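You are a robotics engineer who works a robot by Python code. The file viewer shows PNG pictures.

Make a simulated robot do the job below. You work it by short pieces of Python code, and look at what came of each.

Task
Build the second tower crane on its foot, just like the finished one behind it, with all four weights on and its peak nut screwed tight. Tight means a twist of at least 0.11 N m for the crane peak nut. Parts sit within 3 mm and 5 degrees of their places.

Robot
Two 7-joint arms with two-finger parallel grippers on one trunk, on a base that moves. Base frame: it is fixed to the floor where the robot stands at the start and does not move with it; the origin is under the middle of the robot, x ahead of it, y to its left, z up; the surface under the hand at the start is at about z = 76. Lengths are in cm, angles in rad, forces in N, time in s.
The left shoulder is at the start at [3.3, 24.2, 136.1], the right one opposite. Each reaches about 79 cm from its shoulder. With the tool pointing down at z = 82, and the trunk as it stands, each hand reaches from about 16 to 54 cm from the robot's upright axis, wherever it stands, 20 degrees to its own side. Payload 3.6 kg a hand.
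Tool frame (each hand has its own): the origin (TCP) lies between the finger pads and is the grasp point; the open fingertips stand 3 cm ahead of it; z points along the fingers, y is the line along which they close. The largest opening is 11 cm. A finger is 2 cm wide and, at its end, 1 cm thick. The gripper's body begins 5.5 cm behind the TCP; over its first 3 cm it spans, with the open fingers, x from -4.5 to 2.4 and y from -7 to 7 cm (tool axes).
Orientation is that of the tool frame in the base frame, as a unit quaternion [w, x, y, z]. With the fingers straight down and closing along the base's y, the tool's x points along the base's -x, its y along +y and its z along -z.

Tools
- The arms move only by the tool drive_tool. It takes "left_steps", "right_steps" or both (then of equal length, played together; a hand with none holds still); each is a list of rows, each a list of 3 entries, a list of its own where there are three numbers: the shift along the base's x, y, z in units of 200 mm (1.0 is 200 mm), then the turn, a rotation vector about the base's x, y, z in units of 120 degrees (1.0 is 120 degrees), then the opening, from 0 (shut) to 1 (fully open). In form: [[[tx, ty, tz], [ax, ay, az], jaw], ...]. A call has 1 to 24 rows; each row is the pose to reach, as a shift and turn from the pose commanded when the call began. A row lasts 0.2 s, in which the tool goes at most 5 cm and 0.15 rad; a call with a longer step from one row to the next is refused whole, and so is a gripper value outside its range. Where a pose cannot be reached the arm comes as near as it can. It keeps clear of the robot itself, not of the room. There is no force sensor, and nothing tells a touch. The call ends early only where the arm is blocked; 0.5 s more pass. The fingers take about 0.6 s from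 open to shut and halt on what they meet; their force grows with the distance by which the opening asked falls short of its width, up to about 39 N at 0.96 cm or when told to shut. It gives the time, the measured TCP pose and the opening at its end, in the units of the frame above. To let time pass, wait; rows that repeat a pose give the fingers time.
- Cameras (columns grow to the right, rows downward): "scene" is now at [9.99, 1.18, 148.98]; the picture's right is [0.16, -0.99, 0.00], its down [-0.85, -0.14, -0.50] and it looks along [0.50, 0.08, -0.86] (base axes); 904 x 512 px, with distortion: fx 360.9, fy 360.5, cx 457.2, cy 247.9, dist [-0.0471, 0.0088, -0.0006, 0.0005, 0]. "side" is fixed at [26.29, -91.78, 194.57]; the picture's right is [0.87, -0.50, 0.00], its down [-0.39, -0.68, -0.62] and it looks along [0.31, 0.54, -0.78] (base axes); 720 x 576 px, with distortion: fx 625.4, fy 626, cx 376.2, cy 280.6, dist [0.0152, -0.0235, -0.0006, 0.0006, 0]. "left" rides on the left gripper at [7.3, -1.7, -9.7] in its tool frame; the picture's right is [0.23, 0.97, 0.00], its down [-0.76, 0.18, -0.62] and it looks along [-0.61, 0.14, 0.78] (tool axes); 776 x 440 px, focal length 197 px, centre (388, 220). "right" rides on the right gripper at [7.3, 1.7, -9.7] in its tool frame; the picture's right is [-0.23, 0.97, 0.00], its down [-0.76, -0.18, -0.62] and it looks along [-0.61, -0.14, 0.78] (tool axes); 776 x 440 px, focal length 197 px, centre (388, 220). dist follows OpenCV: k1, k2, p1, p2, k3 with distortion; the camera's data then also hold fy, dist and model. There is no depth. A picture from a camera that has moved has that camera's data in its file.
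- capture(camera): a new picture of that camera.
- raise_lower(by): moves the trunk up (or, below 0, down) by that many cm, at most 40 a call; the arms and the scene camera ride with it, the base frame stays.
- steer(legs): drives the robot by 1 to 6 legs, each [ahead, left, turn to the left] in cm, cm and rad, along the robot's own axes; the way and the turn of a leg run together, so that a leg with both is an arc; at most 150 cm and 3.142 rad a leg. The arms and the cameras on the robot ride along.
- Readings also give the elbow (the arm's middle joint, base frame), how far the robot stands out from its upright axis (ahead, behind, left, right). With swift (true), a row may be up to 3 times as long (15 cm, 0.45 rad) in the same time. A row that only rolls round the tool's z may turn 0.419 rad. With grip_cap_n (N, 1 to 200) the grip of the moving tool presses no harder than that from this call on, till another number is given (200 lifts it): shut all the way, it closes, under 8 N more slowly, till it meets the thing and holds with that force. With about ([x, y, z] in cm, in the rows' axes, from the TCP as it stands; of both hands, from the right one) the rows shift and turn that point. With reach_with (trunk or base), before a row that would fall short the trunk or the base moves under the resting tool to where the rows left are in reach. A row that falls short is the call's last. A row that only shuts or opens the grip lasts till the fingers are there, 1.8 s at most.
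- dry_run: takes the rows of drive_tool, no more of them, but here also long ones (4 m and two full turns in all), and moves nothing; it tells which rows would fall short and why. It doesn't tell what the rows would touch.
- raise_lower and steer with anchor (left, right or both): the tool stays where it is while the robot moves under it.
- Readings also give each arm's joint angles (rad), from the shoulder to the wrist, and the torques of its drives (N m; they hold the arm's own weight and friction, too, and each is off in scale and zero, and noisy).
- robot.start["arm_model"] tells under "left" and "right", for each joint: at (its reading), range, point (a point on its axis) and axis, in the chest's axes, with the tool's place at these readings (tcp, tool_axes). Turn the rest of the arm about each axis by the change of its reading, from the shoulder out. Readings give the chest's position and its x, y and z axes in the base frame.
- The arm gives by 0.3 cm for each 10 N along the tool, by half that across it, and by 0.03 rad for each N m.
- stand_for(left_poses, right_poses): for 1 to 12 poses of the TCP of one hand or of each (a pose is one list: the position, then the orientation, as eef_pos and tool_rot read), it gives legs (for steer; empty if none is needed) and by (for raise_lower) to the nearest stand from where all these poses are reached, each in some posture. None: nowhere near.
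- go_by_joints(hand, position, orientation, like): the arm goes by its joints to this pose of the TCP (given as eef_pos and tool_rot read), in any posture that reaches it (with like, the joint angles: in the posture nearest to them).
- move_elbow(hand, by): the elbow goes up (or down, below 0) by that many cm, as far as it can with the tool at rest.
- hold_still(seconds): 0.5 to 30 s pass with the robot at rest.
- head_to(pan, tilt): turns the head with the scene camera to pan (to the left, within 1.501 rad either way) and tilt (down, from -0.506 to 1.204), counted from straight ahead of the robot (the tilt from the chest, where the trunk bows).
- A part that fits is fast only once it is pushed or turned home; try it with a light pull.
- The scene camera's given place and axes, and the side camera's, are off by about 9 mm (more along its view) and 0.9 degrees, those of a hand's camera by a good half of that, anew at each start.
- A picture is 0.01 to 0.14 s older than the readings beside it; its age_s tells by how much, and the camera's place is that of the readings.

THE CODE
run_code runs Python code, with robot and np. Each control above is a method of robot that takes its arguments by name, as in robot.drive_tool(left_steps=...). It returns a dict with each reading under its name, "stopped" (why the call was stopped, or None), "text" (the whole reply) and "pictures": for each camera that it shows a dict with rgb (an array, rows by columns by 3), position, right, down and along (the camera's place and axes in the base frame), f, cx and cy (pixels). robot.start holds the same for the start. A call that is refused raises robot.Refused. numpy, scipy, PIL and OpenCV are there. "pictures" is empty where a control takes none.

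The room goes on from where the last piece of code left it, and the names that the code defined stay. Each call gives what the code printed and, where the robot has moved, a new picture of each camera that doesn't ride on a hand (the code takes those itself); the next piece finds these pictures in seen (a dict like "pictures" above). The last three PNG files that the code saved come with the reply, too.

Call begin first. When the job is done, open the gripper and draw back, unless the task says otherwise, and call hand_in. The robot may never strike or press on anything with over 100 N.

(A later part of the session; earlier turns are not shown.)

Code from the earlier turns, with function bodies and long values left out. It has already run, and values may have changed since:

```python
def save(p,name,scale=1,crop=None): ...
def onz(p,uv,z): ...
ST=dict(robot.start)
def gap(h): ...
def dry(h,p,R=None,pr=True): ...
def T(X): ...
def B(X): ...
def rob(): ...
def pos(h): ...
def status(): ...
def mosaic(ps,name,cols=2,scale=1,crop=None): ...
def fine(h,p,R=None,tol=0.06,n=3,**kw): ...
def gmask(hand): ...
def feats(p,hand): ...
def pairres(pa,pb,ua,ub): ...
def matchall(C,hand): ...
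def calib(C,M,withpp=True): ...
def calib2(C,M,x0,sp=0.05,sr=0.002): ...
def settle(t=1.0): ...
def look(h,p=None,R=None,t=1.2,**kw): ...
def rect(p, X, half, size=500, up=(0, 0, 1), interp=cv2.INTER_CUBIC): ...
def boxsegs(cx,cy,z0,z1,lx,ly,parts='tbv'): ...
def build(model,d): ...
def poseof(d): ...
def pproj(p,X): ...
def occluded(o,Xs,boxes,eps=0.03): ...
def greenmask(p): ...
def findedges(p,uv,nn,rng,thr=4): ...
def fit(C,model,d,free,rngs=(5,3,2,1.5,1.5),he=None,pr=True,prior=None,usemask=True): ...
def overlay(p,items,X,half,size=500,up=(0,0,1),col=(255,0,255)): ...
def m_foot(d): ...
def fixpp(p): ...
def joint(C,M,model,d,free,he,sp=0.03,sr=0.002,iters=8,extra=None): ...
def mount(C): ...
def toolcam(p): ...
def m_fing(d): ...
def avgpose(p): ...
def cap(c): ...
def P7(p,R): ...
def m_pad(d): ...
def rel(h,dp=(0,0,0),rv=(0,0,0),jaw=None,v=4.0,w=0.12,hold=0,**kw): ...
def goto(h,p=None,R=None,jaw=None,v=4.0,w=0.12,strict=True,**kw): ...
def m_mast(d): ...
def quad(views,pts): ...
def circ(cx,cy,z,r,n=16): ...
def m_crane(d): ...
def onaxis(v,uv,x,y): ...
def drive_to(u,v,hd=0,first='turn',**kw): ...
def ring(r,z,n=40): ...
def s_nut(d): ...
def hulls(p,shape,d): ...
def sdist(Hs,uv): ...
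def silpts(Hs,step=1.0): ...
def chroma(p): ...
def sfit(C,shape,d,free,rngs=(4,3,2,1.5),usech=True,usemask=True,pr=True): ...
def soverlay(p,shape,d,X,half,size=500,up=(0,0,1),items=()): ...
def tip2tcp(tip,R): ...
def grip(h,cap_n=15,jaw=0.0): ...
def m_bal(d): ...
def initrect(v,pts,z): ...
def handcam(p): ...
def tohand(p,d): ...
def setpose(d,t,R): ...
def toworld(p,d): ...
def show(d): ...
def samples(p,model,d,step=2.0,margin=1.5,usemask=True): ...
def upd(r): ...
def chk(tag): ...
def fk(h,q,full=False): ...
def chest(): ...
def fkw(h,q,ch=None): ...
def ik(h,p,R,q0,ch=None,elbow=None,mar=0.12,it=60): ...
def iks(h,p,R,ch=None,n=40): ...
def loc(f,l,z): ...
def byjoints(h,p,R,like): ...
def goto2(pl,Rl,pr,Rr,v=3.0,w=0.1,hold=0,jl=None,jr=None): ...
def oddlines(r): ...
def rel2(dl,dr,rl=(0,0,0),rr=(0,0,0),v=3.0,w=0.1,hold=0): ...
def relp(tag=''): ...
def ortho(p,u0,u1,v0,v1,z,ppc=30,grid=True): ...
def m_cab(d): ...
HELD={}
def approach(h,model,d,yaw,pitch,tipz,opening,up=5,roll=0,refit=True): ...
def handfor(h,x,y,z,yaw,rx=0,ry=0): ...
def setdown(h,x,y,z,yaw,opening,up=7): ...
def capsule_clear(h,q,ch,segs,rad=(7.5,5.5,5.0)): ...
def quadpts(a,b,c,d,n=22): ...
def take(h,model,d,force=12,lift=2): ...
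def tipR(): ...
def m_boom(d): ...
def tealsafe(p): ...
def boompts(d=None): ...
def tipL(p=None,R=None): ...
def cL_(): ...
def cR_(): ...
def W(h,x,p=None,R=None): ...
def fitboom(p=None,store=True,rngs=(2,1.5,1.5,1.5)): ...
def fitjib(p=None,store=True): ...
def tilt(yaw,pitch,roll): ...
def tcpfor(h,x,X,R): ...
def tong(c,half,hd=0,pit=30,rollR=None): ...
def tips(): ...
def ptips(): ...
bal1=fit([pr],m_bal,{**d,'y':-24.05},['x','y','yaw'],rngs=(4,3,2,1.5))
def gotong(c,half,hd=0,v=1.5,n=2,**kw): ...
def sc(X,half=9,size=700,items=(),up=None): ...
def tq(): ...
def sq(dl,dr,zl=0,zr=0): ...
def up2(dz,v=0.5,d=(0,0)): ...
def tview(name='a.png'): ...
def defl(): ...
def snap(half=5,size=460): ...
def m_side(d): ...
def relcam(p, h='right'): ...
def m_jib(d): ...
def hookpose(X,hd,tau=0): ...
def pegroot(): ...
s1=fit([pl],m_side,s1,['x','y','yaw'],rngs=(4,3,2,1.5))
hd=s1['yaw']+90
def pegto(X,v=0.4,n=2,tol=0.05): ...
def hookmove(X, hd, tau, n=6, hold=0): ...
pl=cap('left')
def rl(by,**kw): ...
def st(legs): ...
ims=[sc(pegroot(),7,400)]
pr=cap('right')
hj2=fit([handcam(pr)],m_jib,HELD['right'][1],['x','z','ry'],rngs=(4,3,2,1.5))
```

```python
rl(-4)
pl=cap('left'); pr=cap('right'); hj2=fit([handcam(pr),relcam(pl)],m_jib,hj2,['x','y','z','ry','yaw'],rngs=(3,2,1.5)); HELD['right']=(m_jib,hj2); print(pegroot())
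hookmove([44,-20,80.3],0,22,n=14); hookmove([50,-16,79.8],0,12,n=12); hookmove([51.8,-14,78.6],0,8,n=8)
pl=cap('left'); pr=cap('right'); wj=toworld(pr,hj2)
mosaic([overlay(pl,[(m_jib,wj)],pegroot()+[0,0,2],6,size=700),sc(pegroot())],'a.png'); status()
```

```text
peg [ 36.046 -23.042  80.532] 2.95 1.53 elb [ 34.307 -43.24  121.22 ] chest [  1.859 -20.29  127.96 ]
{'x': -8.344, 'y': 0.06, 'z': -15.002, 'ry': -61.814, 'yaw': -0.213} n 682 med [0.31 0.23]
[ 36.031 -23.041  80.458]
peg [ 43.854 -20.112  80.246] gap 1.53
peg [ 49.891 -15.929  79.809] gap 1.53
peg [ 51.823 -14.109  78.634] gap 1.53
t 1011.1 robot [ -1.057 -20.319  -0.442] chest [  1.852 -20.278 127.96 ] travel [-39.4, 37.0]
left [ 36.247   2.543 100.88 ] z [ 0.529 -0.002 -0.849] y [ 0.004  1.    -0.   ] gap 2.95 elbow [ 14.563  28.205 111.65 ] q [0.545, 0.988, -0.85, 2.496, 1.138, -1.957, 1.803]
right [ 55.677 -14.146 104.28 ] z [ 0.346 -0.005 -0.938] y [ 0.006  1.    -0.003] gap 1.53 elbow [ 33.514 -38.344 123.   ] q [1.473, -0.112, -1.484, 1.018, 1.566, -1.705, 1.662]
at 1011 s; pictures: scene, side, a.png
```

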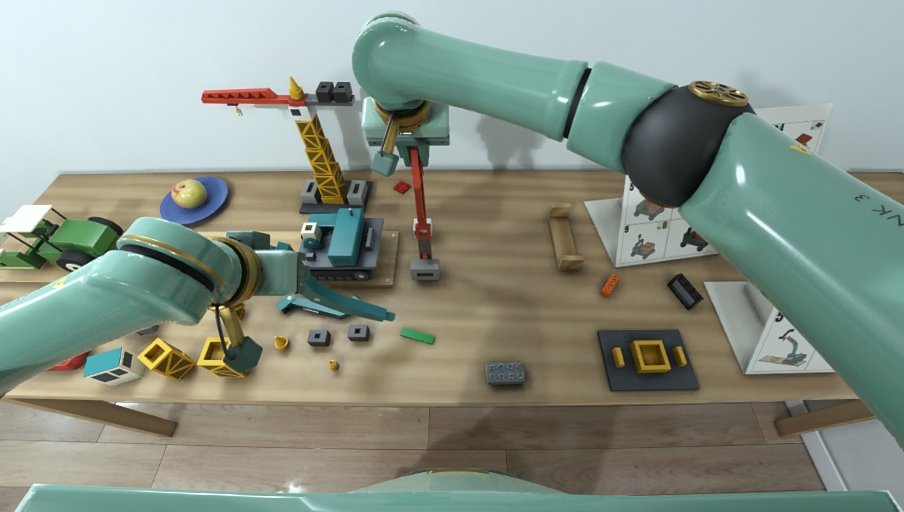

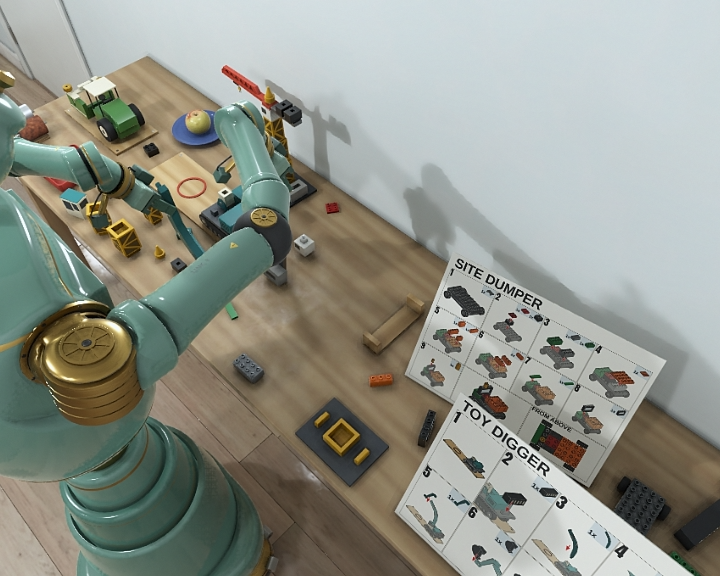

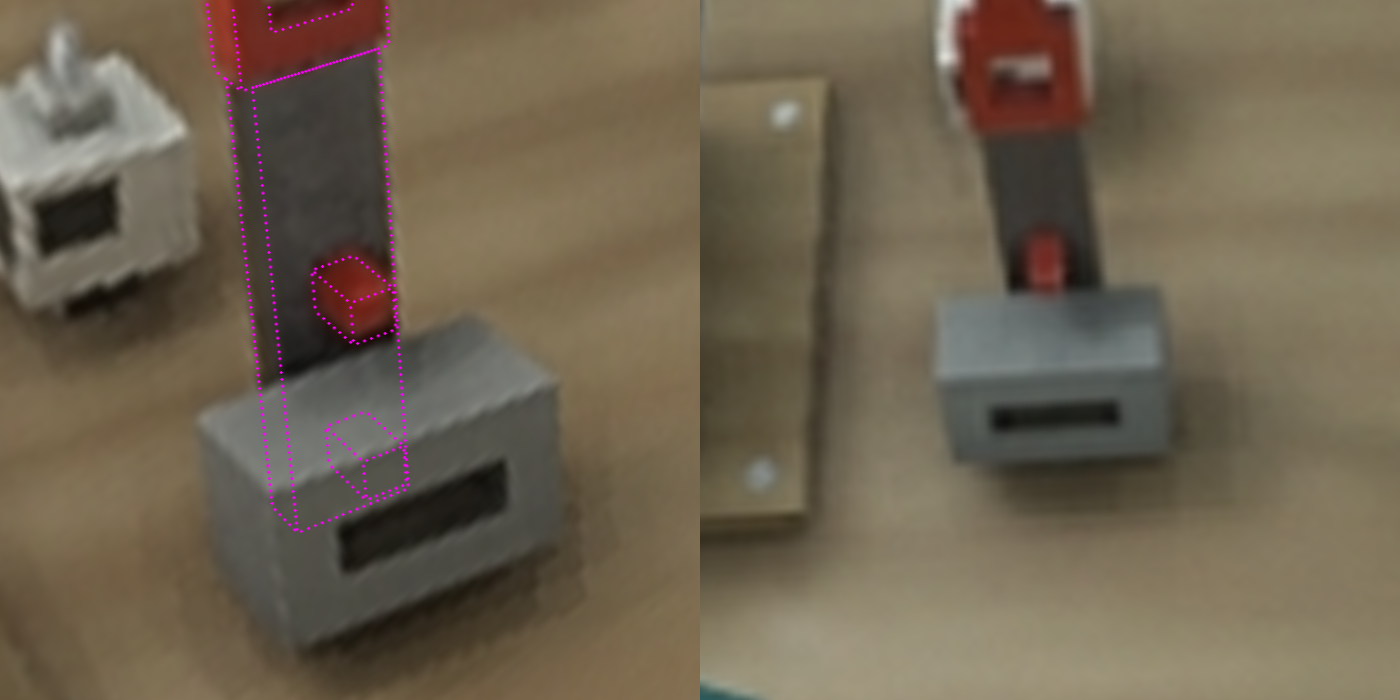

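```python
hookmove([51.8,-14,78.0],0,1,n=10); pegto([51.8,-14,77.76],v=0.2,n=1)
rel('right',(2.2,0,0),v=0.3); settle(0.5); print(pegroot()); rel('right',(0,0,7),v=1.5); settle(1.0)
pl=cap('left'); s1=fit([pl],m_side,{**s1,'x':50.5,'y':-14.2,'yaw':-90},['x','y','yaw'],rngs=(5,4,3,2,1.5))
mosaic([overlay(pl,[(m_side,s1)],(51,-14,79),6,size=700),sc((51,-14,79))],'a.png'); status()
```

```text
peg [ 51.731 -13.979  77.919] gap 1.53
peg err [-0.12   0.026  0.139]
[ 54.289 -13.903  77.993]
{'x': 50.368, 'y': -14.139, 'yaw': -94.266} n 68 med [0.25]
t 1020.1 robot [ -1.057 -20.319  -0.442] chest [  1.862 -20.281 127.93 ] travel [-39.4, 37.0]
left [ 36.238   2.546 100.89 ] z [ 0.529 -0.002 -0.849] y [ 0.004  1.    -0.   ] gap 2.95 elbow [ 14.391  28.498 111.61 ] q [0.545, 0.988, -0.85, 2.498, 1.14, -1.957, 1.803]
right [ 54.77  -13.932 110.89 ] z [ 0.459 -0.008 -0.889] y [ 0.011  1.    -0.003] gap 1.53 elbow [ 34.385 -40.555 126.14 ] q [1.59, -0.054, -1.487, 1.22, 1.59, -1.798, 1.831]
at 1020 s; pictures: scene, side, a.png
```

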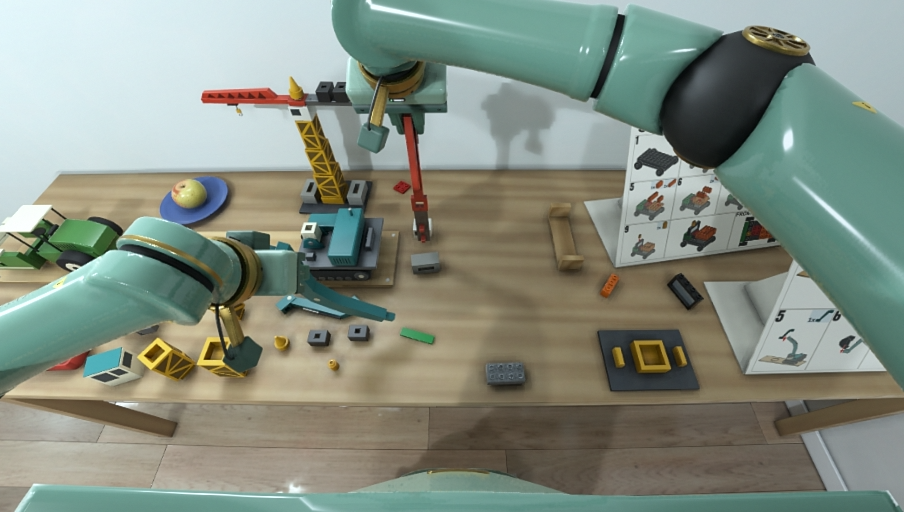

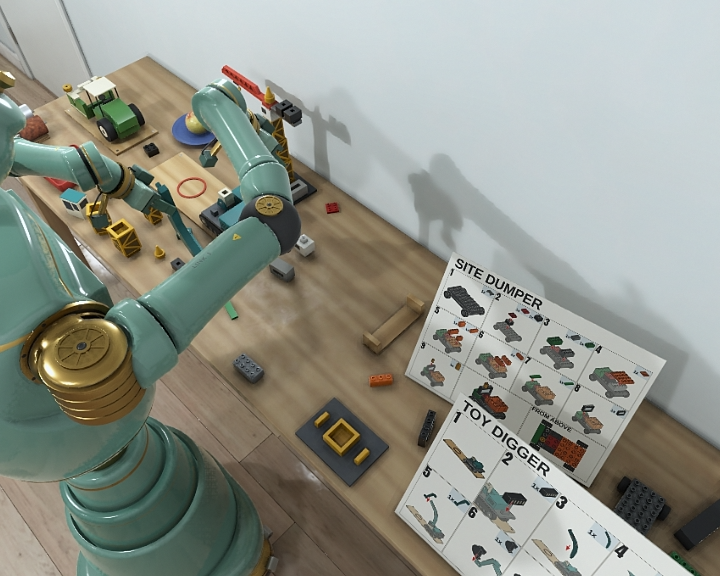

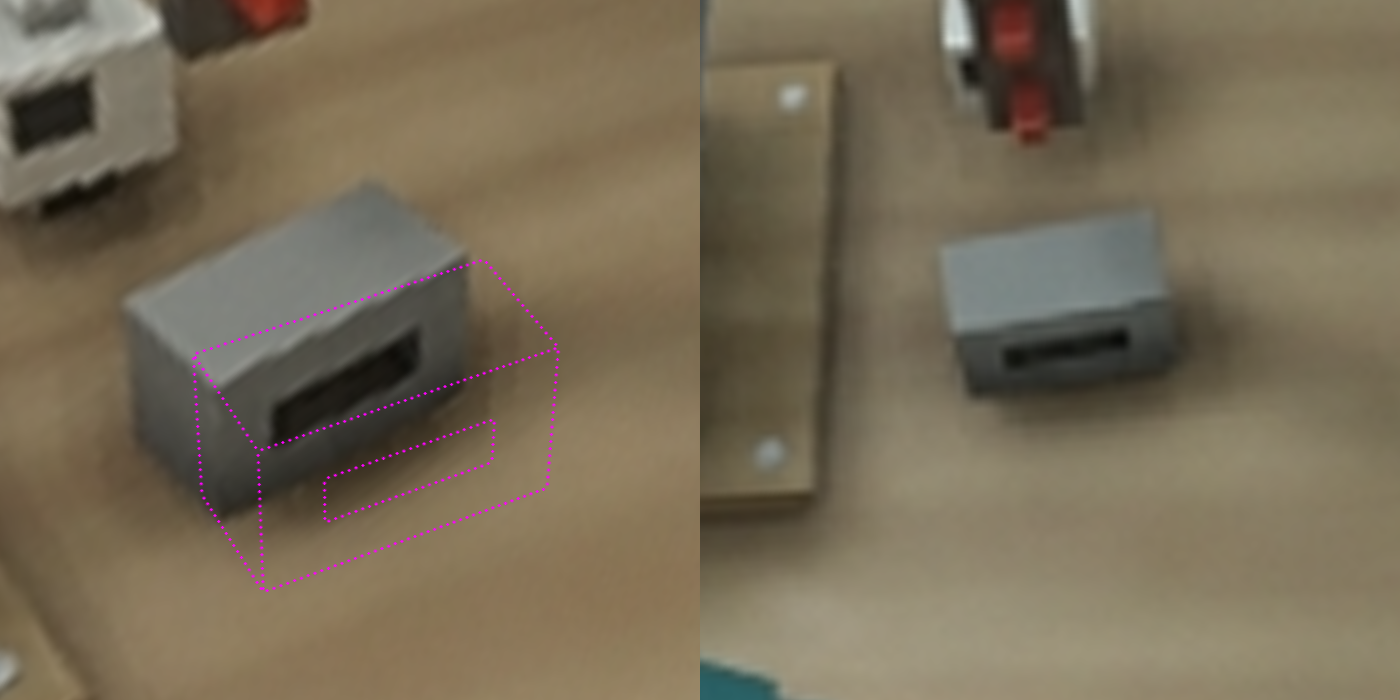

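```python
s1=fit([pl],m_side,{**s1,'x':52.6,'y':-13.9,'yaw':-82},['x','y','yaw'],rngs=(5,4,3,2,1.5))
goto('right',(42,-32,112),tilt(0,30,0),v=2.5); goto('left',(42,-2,106),None,v=2.5)
drive_to(-48,-25,0); status(); print(tipL(),tipR())
goto2(loc(41,17,88),tilt(0,32,0),loc(41,-13,95),tilt(0,30,0),v=3); status(); print(ST['stands out'])
r=upd(robot.head_to(pan=-1.2,tilt=0.8)); save(cap('scene'),'a.png',1.4)
```

```text
{'x': 52.662, 'y': -13.957, 'yaw': -82.798} n 95 med [0.2]
robot at [-48.416 -24.934  -0.442]
t 1026.6 robot [-48.416 -24.934  -0.442] chest [-45.66  -25.191 128.01 ] travel [-39.3, 37.0]
left [ -5.468  -6.631 105.92 ] z [ 0.531  0.003 -0.847] y [-0.004  1.     0.001] gap 2.95 elbow [-25.326  18.472 111.11 ] q [0.836, 0.744, -0.885, 2.332, 1.435, -2.25, 1.936]
right [ -5.357 -36.572 111.99 ] z [ 0.503  0.007 -0.864] y [-0.01   1.     0.003] gap 1.53 elbow [-16.909 -65.603 128.18 ] q [1.665, 0.634, -1.564, 2.238, 1.691, -1.929, 2.211]
[ -2.802 -18.558  86.828] [ -4.172 -36.384  84.534]
t 1028.4 robot [-48.381 -24.924  -0.442] chest [-45.529 -25.241 127.92 ] travel [-39.3, 37.0]
left [-7.157 -8.394 87.94 ] z [ 0.527  0.003 -0.85 ] y [-0.002  1.     0.002] gap 2.95 elbow [-31.544  16.807 104.73 ] q [0.496, 0.681, -1.07, 2.051, 0.681, -1.658, 1.653]
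right [ -7.567 -38.123  94.9  ] z [ 0.504  0.003 -0.864] y [-0.001  1.     0.003] gap 1.53 elbow [-19.407 -66.523 117.33 ] q [1.25, 0.667, -1.742, 2.173, 1.07, -1.73, 2.178]
[43.6, 30.6, 49.1, 47.7]
at 1030 s; pictures: scene, side, a.png
```

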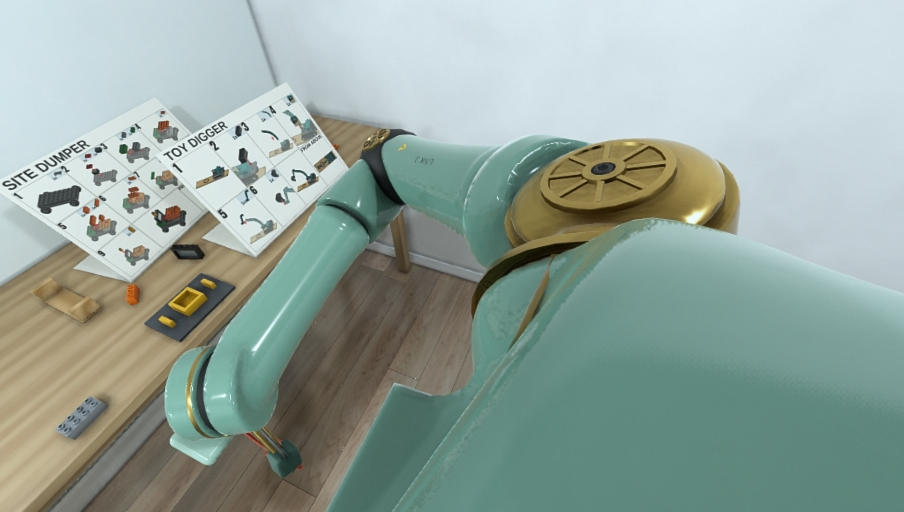

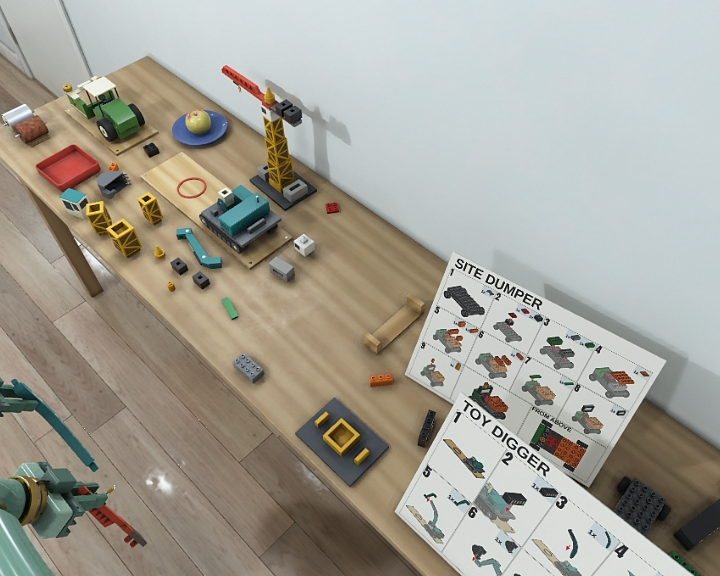

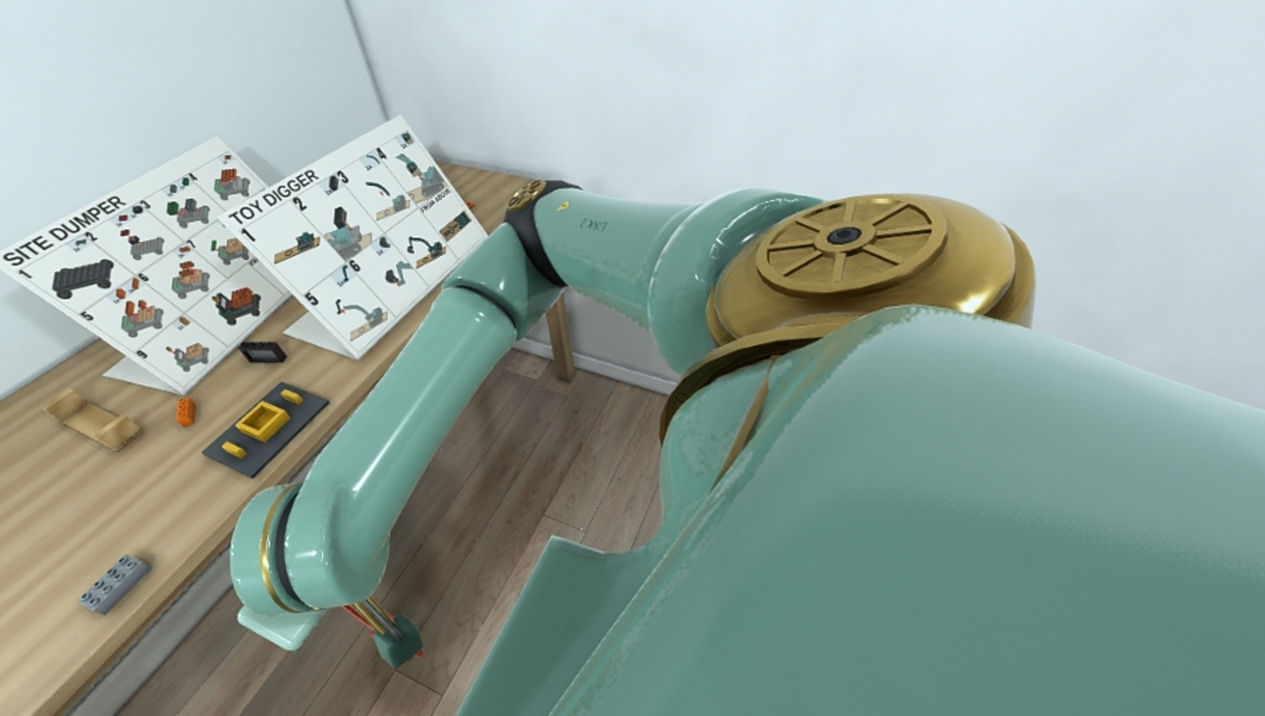

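```python
upd(robot.head_to(pan=0,tilt=0.85))
drive_to(-48.4,-25,-90); print(gap('left'),gap('right'))
drive_to(-52,-72,-90); status()
```

```text
robot at [-48.704 -25.055 -87.703]
2.95 1.53
robot at [-51.6   -73.077 -90.109]
t 1042.2 robot [-51.6   -73.077 -90.109] chest [-51.846 -76.034 128.07 ] travel [-39.3, 37.0]
left [ -35.122 -114.4     87.97 ] z [ 0.002 -0.529 -0.848] y [1.    0.001 0.002] gap 2.95 elbow [-10.063 -89.896 104.98 ] q [0.496, 0.682, -1.07, 2.053, 0.681, -1.658, 1.653]
right [ -64.998 -113.924   94.94 ] z [-0.    -0.501 -0.865] y [ 1.    -0.004  0.002] gap 1.53 elbow [ -93.306 -101.579  117.26 ] q [1.251, 0.667, -1.742, 2.173, 1.072, -1.73, 2.178]
at 1042 s; pictures: scene, side
```

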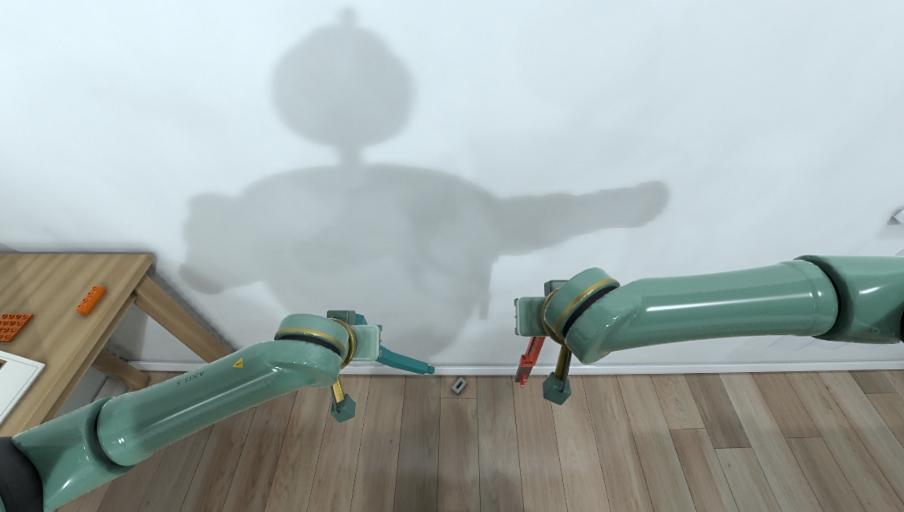

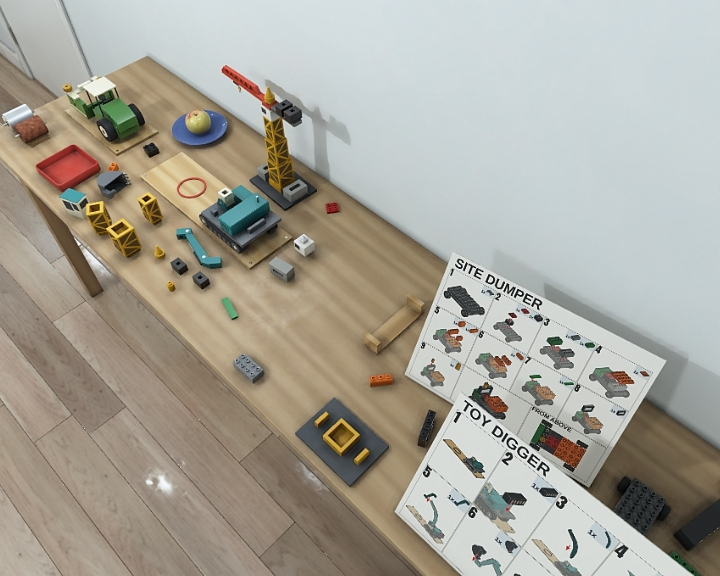

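```python
HD=-90
goto2(loc(40,17,76),tilt(HD,32,0),loc(40,-13,84),tilt(HD,30,0),v=3)
for k in range(3):
    r=rl(-13); print(tipL(),tipR(),ST['trunk travel left (down, up)'],ST['stands out'])
    if r['stopped'] or oddlines(r): break
upd(robot.head_to(pan=0,tilt=0.75)); status()
```

```text
peg [ -64.524 -113.516   45.11 ] 2.95 1.53 elb [-89.002 -88.15   87.16 ] chest [-51.822 -79.754 114.97 ]
[ -46.644 -115.53    43.844] [ -64.514 -114.06    43.578] [-26.3, 50.0] [42.4, 32.3, 39.4, 44.3]
peg [ -64.555 -113.664   32.142] 2.95 1.53 elb [-77.698 -77.824  71.32 ] chest [-51.827 -85.378 101.83 ]
[ -46.675 -115.54    30.864] [ -64.538 -114.212   30.61 ] [-13.3, 63.0] [42.4, 32.3, 29.7, 32.5]
peg [ -64.471 -113.732   19.132] 2.95 1.53 elb [-78.546 -78.098  60.65 ] chest [-51.776 -91.574  89.02 ]
[ -46.555 -115.525   17.874] [ -64.455 -114.279   17.6  ] [-0.3, 76.0] [42.4, 32.3, 29.9, 33.7]
t 1052.6 robot [-51.594 -73.058 -90.109] chest [-51.776 -91.574  89.02 ] travel [-0.3, 76.0]
left [ -34.563 -112.982   36.93 ] z [-0.002 -0.528 -0.849] y [ 1.    -0.001 -0.002] gap 2.95 elbow [-27.567 -76.179  61.86 ] q [-0.133, 0.024, -0.246, 2.021, -0.051, -0.967, 0.579]
right [ -64.659 -113.191   45.04 ] z [ 0.003 -0.498 -0.867] y [1.    0.002 0.003] gap 1.53 elbow [-78.546 -78.098  60.65 ] q [-0.042, 0.129, -0.527, 2.269, -0.003, -1.468, 0.929]
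at 1053 s; pictures: scene, side
```

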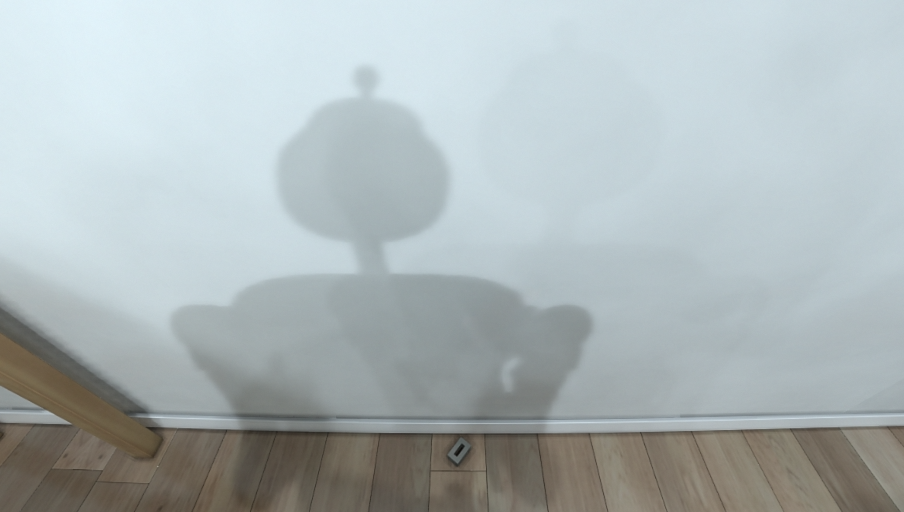

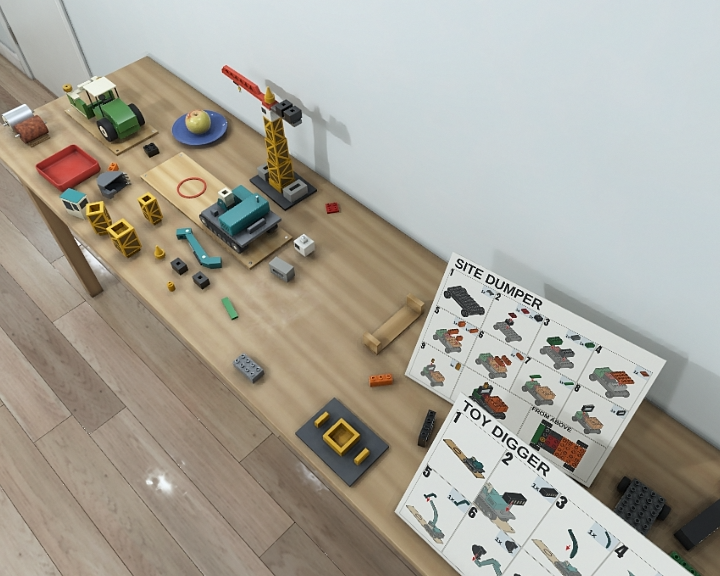

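```python
upd(robot.head_to(pan=0,tilt=1.2)); drive_to(-51.6,-87,-90)
goto2(loc(39,16,28),tilt(HD,32,0),loc(39,-11,36),tilt(HD,30,0),v=2); settle(1.2); status()
pl=cap('left'); pr=cap('right')
f2={**bal1,'x':-52.8,'y':-138.3,'z':2.6,'yaw':50,'rx':0,'ry':0}
f2=fit([pl,pr],m_bal,f2,['x','y','yaw'],rngs=(8,6,4,3,2,1.5)); f2=fit([pl,pr],m_bal,f2,['x','y','z','yaw'],rngs=(2,1.5))
mosaic([overlay(p,[(m_bal,f2)],(f2['x'],f2['y'],2),10,size=700) for p in(pl,pr)],'a.png')
mosaic([pl,pr],'b.png',cols=1)
```

```text
robot at [-51.711 -87.086 -90.51 ]
t 1058.7 robot [-51.715 -87.064 -90.51 ] chest [ -52.115 -105.44    89.08 ] travel [-0.4, 75.9]
left [ -36.121 -125.911   27.96 ] z [-0.003 -0.528 -0.849] y [ 1.    -0.003 -0.001] gap 2.95 elbow [-29.206 -93.099  60.45 ] q [-0.033, -0.024, -0.23, 1.623, -0.265, -0.639, 0.621]
right [ -62.974 -125.91    36.08 ] z [ 0.002 -0.5   -0.866] y [ 1.    -0.001  0.003] gap 1.53 elbow [-78.773 -93.275  59.79 ] q [0.009, 0.143, -0.576, 1.929, -0.192, -1.161, 1.031]
{'x': -52.415, 'y': -138.329, 'yaw': 51.736} n 193 med [0.22 0.24]
{'x': -52.375, 'y': -138.204, 'z': 2.764, 'yaw': 51.416} n 191 med [0.15 0.1 ]
at 1059 s; pictures: scene, side, a.png, b.png
```

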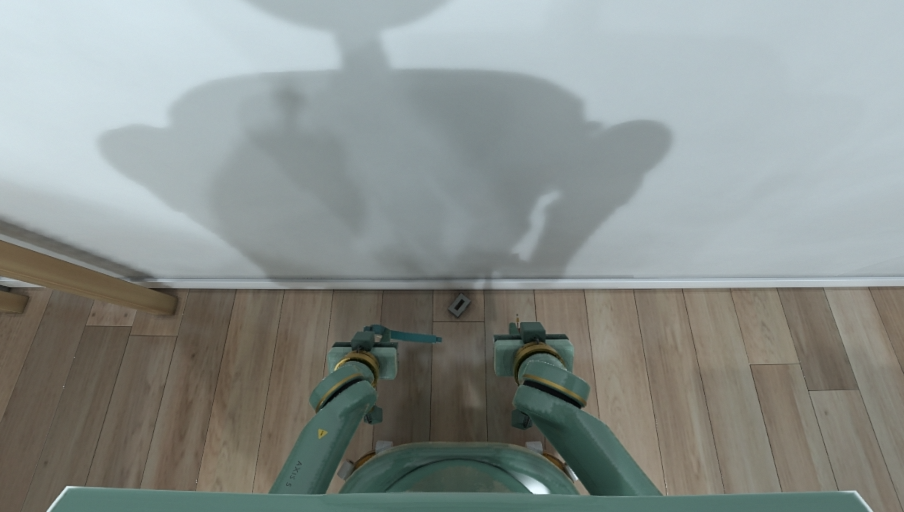

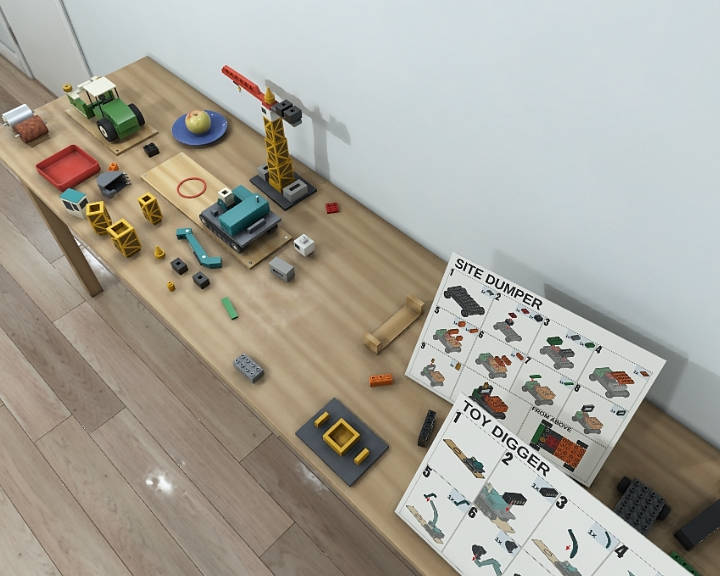

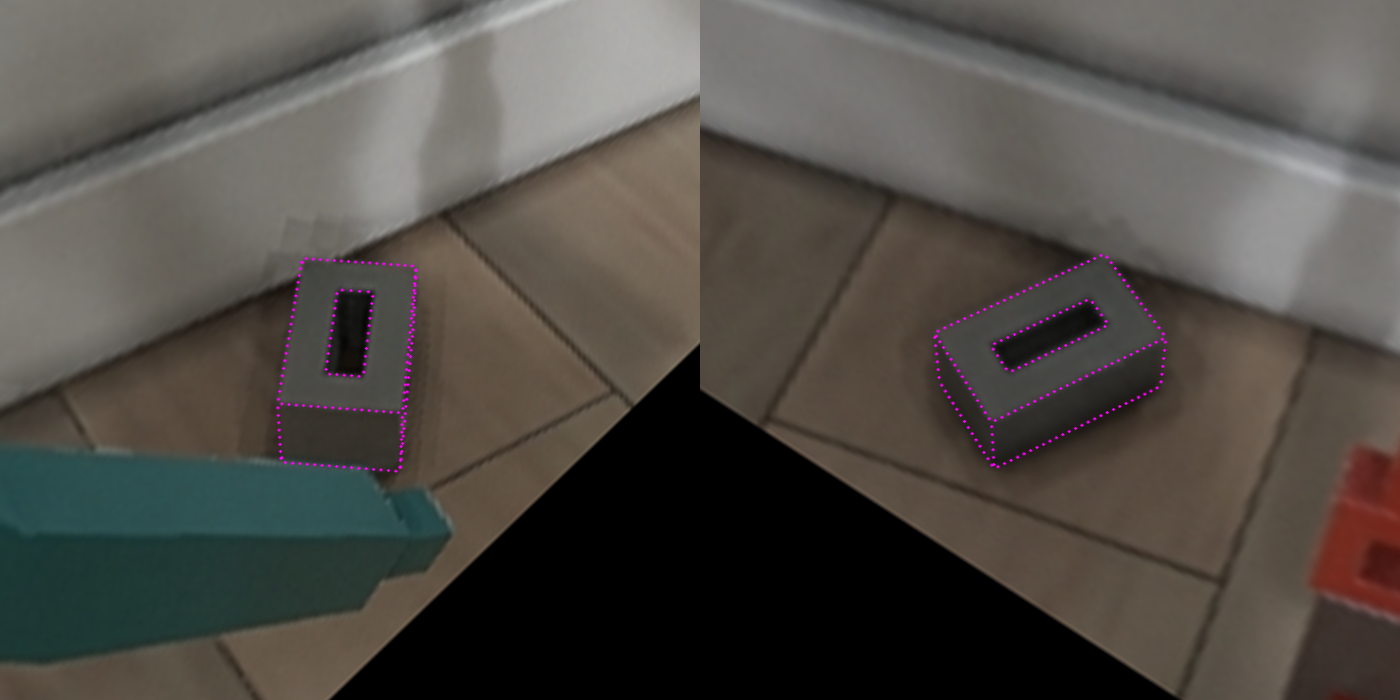

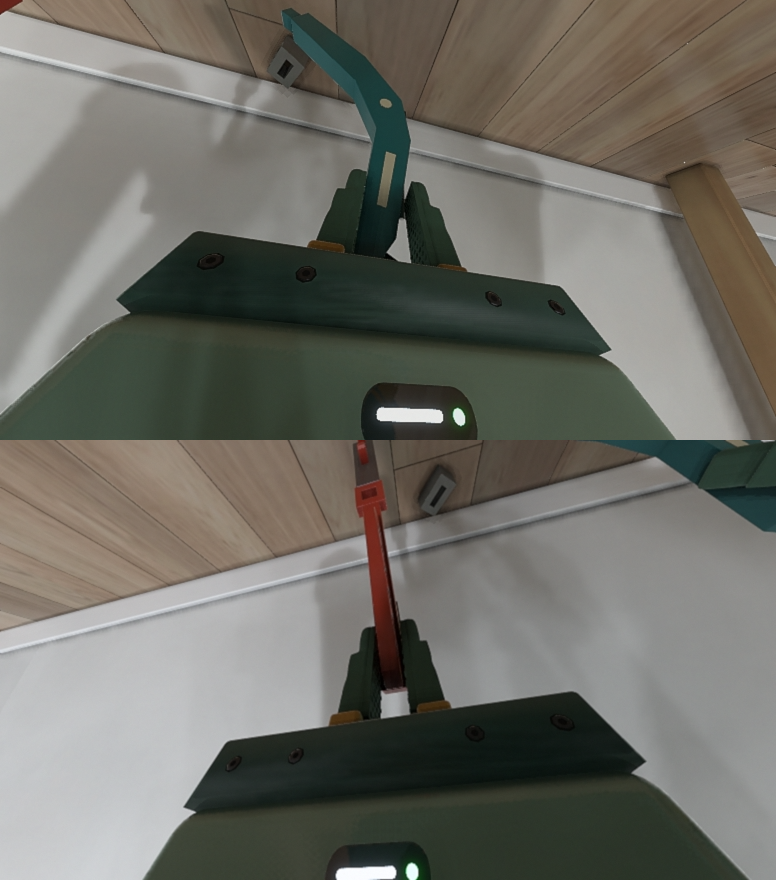

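```python
v_=rect(pl,(f2['x'],f2['y'],2),10,700); print(onz(v_,[(0,413),(700,97)],0.15)); v_=rect(pr,(f2['x'],f2['y'],2),10,700); print(onz(v_,[(0,133),(700,358)],0.15))
ZF=0.15
fitboom(pl); hj2=fit([handcam(pr)],m_jib,HELD['right'][1],['x','z','ry','y','yaw'],rngs=(3,2,1.5)); show(HELD['right'][1])
goto('right',loc(37,-14,36),None,v=2)
drive_to(-51.7,-95,-90); status()
RL=tilt(HD,30.5,0)
def boomto(X,v=1.0,R=None):
    R=RL if R is None else R
    goto('left',tcpfor('left',cL_()[1],X,R),R,v=v,w=0.06); settle(0.7); print('boom tip',tips()[0],gap('left'))
dry('left',tcpfor('left',cL_()[1],(-50.8,-141.2,1.7),RL),RL)
boomto((-50.3,-140.6,6),v=2)
pr=cap('right'); pl=cap('left'); f2=fit([pr],m_bal,f2,['x','y','yaw'],rngs=(4,3,2,1.5))
it=[(m_bal,f2),(m_boom,toworld(pl,HELD['left'][1]))]
mosaic([overlay(pr,it,(f2['x'],f2['y'],3),9,size=700),sc((f2['x'],f2['y'],3))],'a.png')
```

```text
[[ -43.383 -143.066    0.15 ]
 [ -70.485 -142.911    0.15 ]]
[[ -38.117 -142.987    0.15 ]
 [ -61.761 -142.912    0.15 ]]
{'x': -3.825, 'y': -2.91, 'yaw': -154.674, 'ry': -58.951} n 236 med [0.27]
{'x': -8.309, 'z': -15.059, 'ry': -60.915, 'y': 0.068, 'yaw': -0.313} n 377 med [0.23]
{'x': -8.344, 'y': 0.06, 'z': -15.002, 'yaw': -0.213, 'rx': 0.436, 'ry': -61.814}
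robot at [-51.406 -94.981 -90.682]
t 1061.0 robot [-51.406 -94.981 -90.682] chest [ -52.053 -113.344   89.16 ] travel [-0.5, 75.9]
left [ -36.03  -133.823   27.89 ] z [-0.003 -0.528 -0.849] y [ 1.    -0.003 -0.001] gap 2.95 elbow [ -29.176 -100.836   60.19 ] q [-0.033, -0.024, -0.23, 1.623, -0.265, -0.639, 0.621]
right [ -65.986 -131.828   35.98 ] z [ 0.001 -0.499 -0.867] y [ 1.    -0.001  0.002] gap 1.53 elbow [-81.663 -99.753  61.27 ] q [-0.059, 0.23, -0.539, 1.983, -0.175, -1.105, 1.033]
every row is in reach
boom tip [ -50.362 -140.54     6.123] 2.95
{'x': -52.276, 'y': -138.11, 'yaw': 50.844} n 56 med [0.08]
at 1063 s; pictures: scene, side, a.png
```

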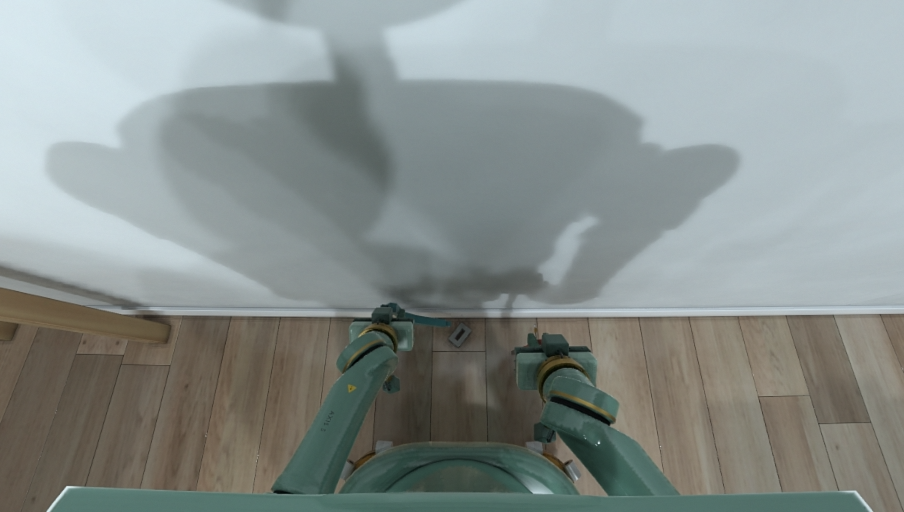

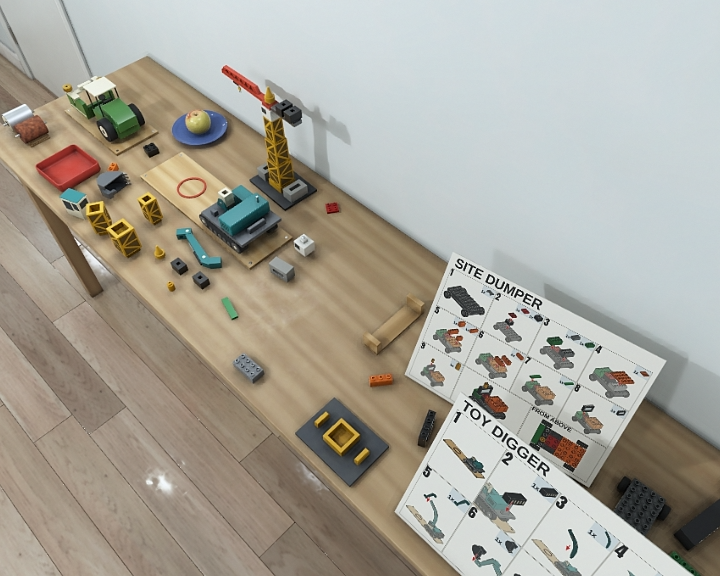

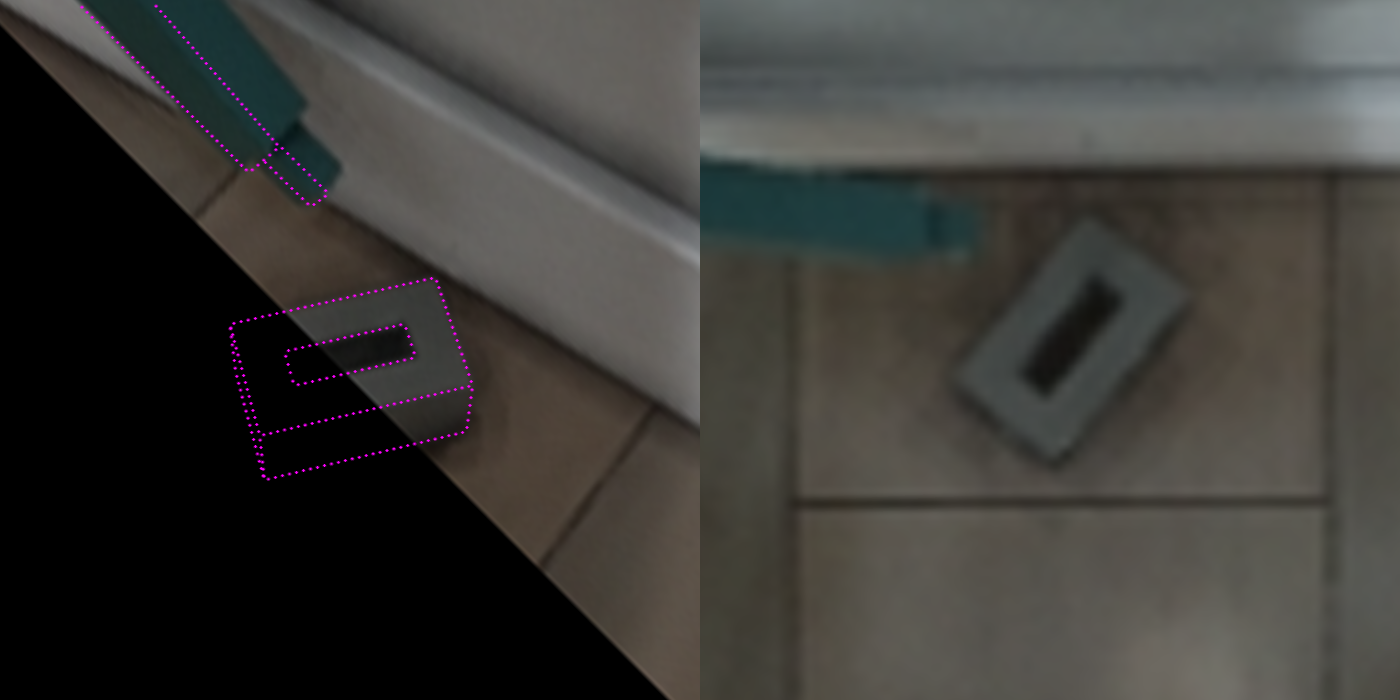

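```python
boomto((-50.5,-140.85,1.9),v=1); ims=[sc((-53,-138,2),size=460)]
boomto((-54.0,-140.0,1.9),v=0.5); ims.append(sc((-53,-138,2),size=460))
boomto((-56.0,-138.0,1.9),v=0.5); ims.append(sc((-53,-138,2),size=460))
mosaic(ims,'a.png',cols=3)
```

```text
boom tip [ -50.414 -141.047    1.725] 2.95
boom tip [ -53.958 -139.863    2.132] 2.95
boom tip [ -56.172 -138.011    1.84 ] 2.95
at 1070 s; pictures: scene, side, a.png
```

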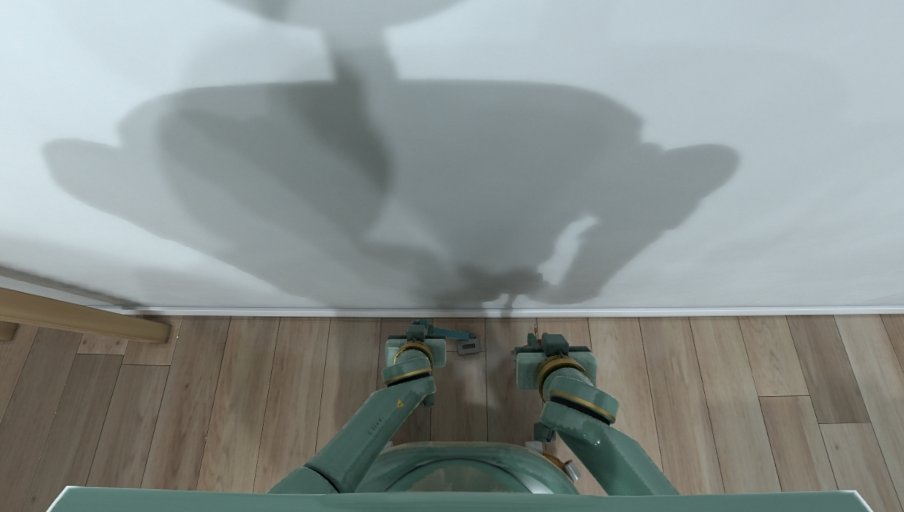

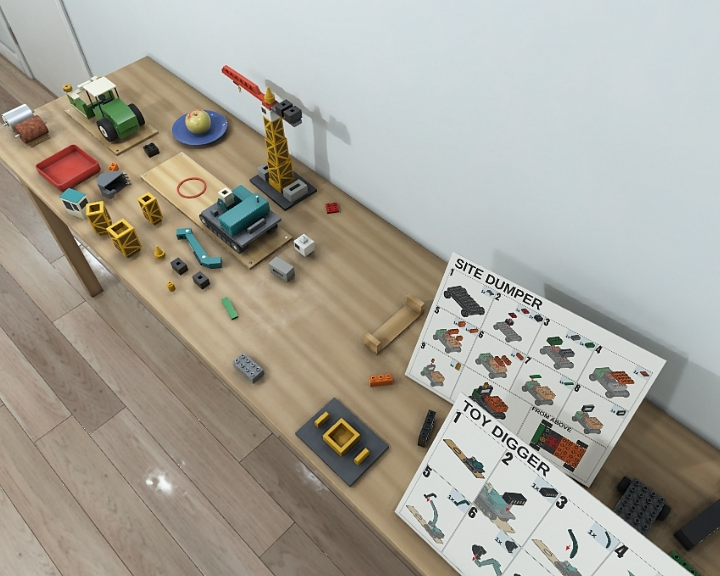

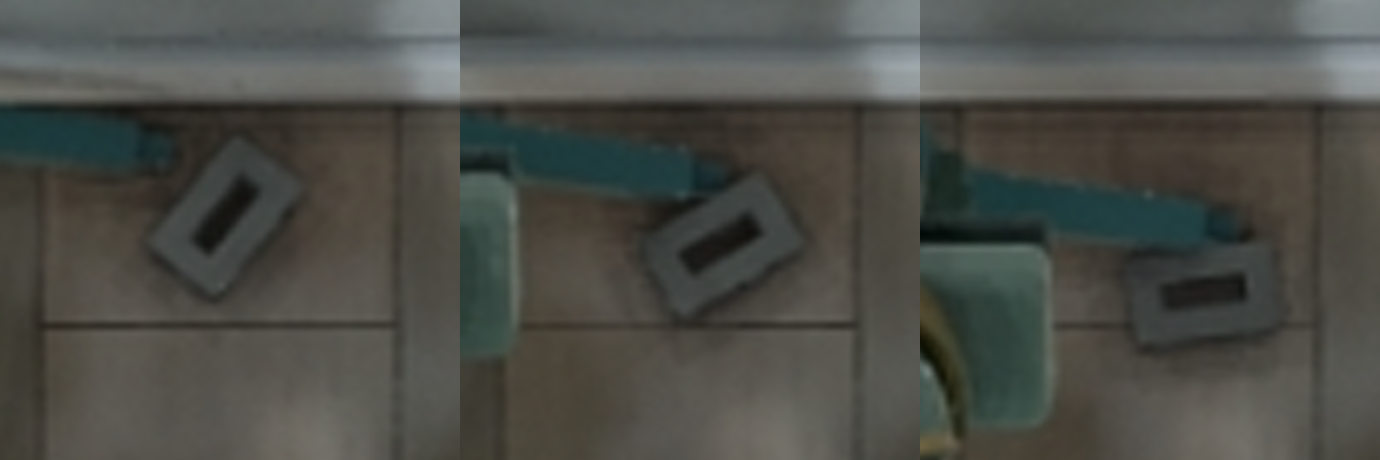

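```python
boomto((-57.0,-134.0,1.9),v=0.6); ims=[sc((-54,-132,2),size=460)]
boomto((-57.0,-134.8,3.2),v=1)
goto('right',loc(39,-16,36),None,v=2)
r=upd(robot.steer(legs=[[-8,0,0]],anchor='left')); print(oddlines(r),r['stopped'],rob(),tips()[0])
boomto((-57.0,-134.5,1.9),v=1); boomto((-57.0,-126.0,1.9),v=0.6); ims.append(sc((-54,-125,2),size=460))
mosaic(ims,'a.png',cols=3); status()
```

```text
>> ["left hand out of reach, approached as far as the arm can: row 4 (row 4: the arm would meet the robot's body; short by 0.5 cm and 0.0 rad)"]
goto left off 2.17 0.005 [ -44.35  -134.082   20.65 ]
Traceback (most recent call last):
  File "code127", line 1, in <module>
    boomto((-57.0,-134.0,1.9),v=0.6); ims=[sc((-54,-132,2),size=460)]
    ~~~~~~^^^^^^^^^^^^^^^^^^^^^^^^^^
  File "code125", line 9, in boomto
    goto('left',tcpfor('left',cL_()[1],X,R),R,v=v,w=0.06); settle(0.7); print('boom tip',tips()[0],gap('left'))
    ~~~~^^^^^^^^^^^^^^^^^^^^^^^^^^^^^^^^^^^^^^^^^^^^^^^^^
  File "code21", line 23, in goto
    if strict and (e>1.2 or ea>0.06): raise RuntimeError('fell short')
                                      ^^^^^^^^^^^^^^^^^^^^^^^^^^^^^^^^
RuntimeError: fell short
at 1071 s; pictures: scene, side
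```

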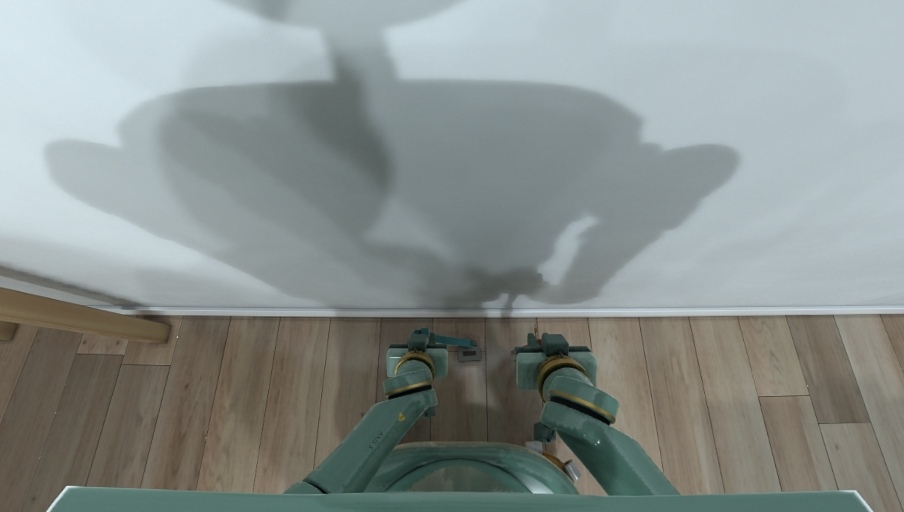

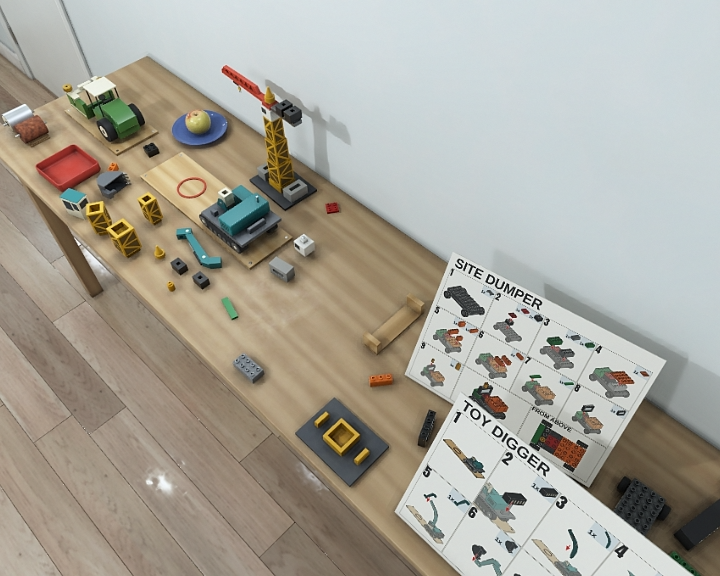

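```python
ims=[]
goto('right',loc(41,-17,36),None,v=2)
for k in range(2):
    X=tips()[0]; boomto((-57,X[1]-0.8,3.0),v=1)
    r=upd(robot.steer(legs=[[-8,-1.5,0]],anchor='left')); print(oddlines(r),r['stopped'],rob(),tips()[0])
    boomto((-57.0,X[1]-0.6,1.9),v=1); boomto((-57.0,X[1]+7.5,1.9),v=0.6); ims.append(sc((-54,X[1]+9,2),size=460))
mosaic(ims,'a.png',cols=3); status()
```

```text
boom tip [ -56.985 -137.045    2.92 ] 2.95
[] None [-53.271 -86.955 -90.396] [ -57.093 -137.158    2.85 ]
boom tip [ -57.212 -136.904    2.009] 2.95
boom tip [ -56.816 -128.366    1.684] 2.95
boom tip [ -56.968 -128.853    3.219] 2.95
[] None [-54.644 -78.859 -90.339] [ -57.002 -128.959    3.238]
boom tip [ -57.009 -129.082    1.778] 2.95
boom tip [ -57.068 -120.577    1.911] 2.95
t 1090.2 robot [-54.64  -78.881 -90.339] chest [-54.957 -97.534  89.14 ] travel [-0.5, 75.8]
left [ -45.012 -118.738   20.63 ] z [-0.002 -0.501 -0.865] y [ 1.    -0.002 -0.001] gap 2.95 elbow [-34.041 -92.123  57.94 ] q [0.222, -0.072, -0.405, 1.121, -0.686, -0.553, 1.143]
right [ -71.886 -120.069   36.01 ] z [ 0.007 -0.498 -0.867] y [1.    0.006 0.005] gap 1.53 elbow [-86.32  -86.732  60.21 ] q [0.033, 0.279, -0.475, 1.97, -0.012, -1.129, 0.967]
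at 1090 s; pictures: scene, side, a.png
```

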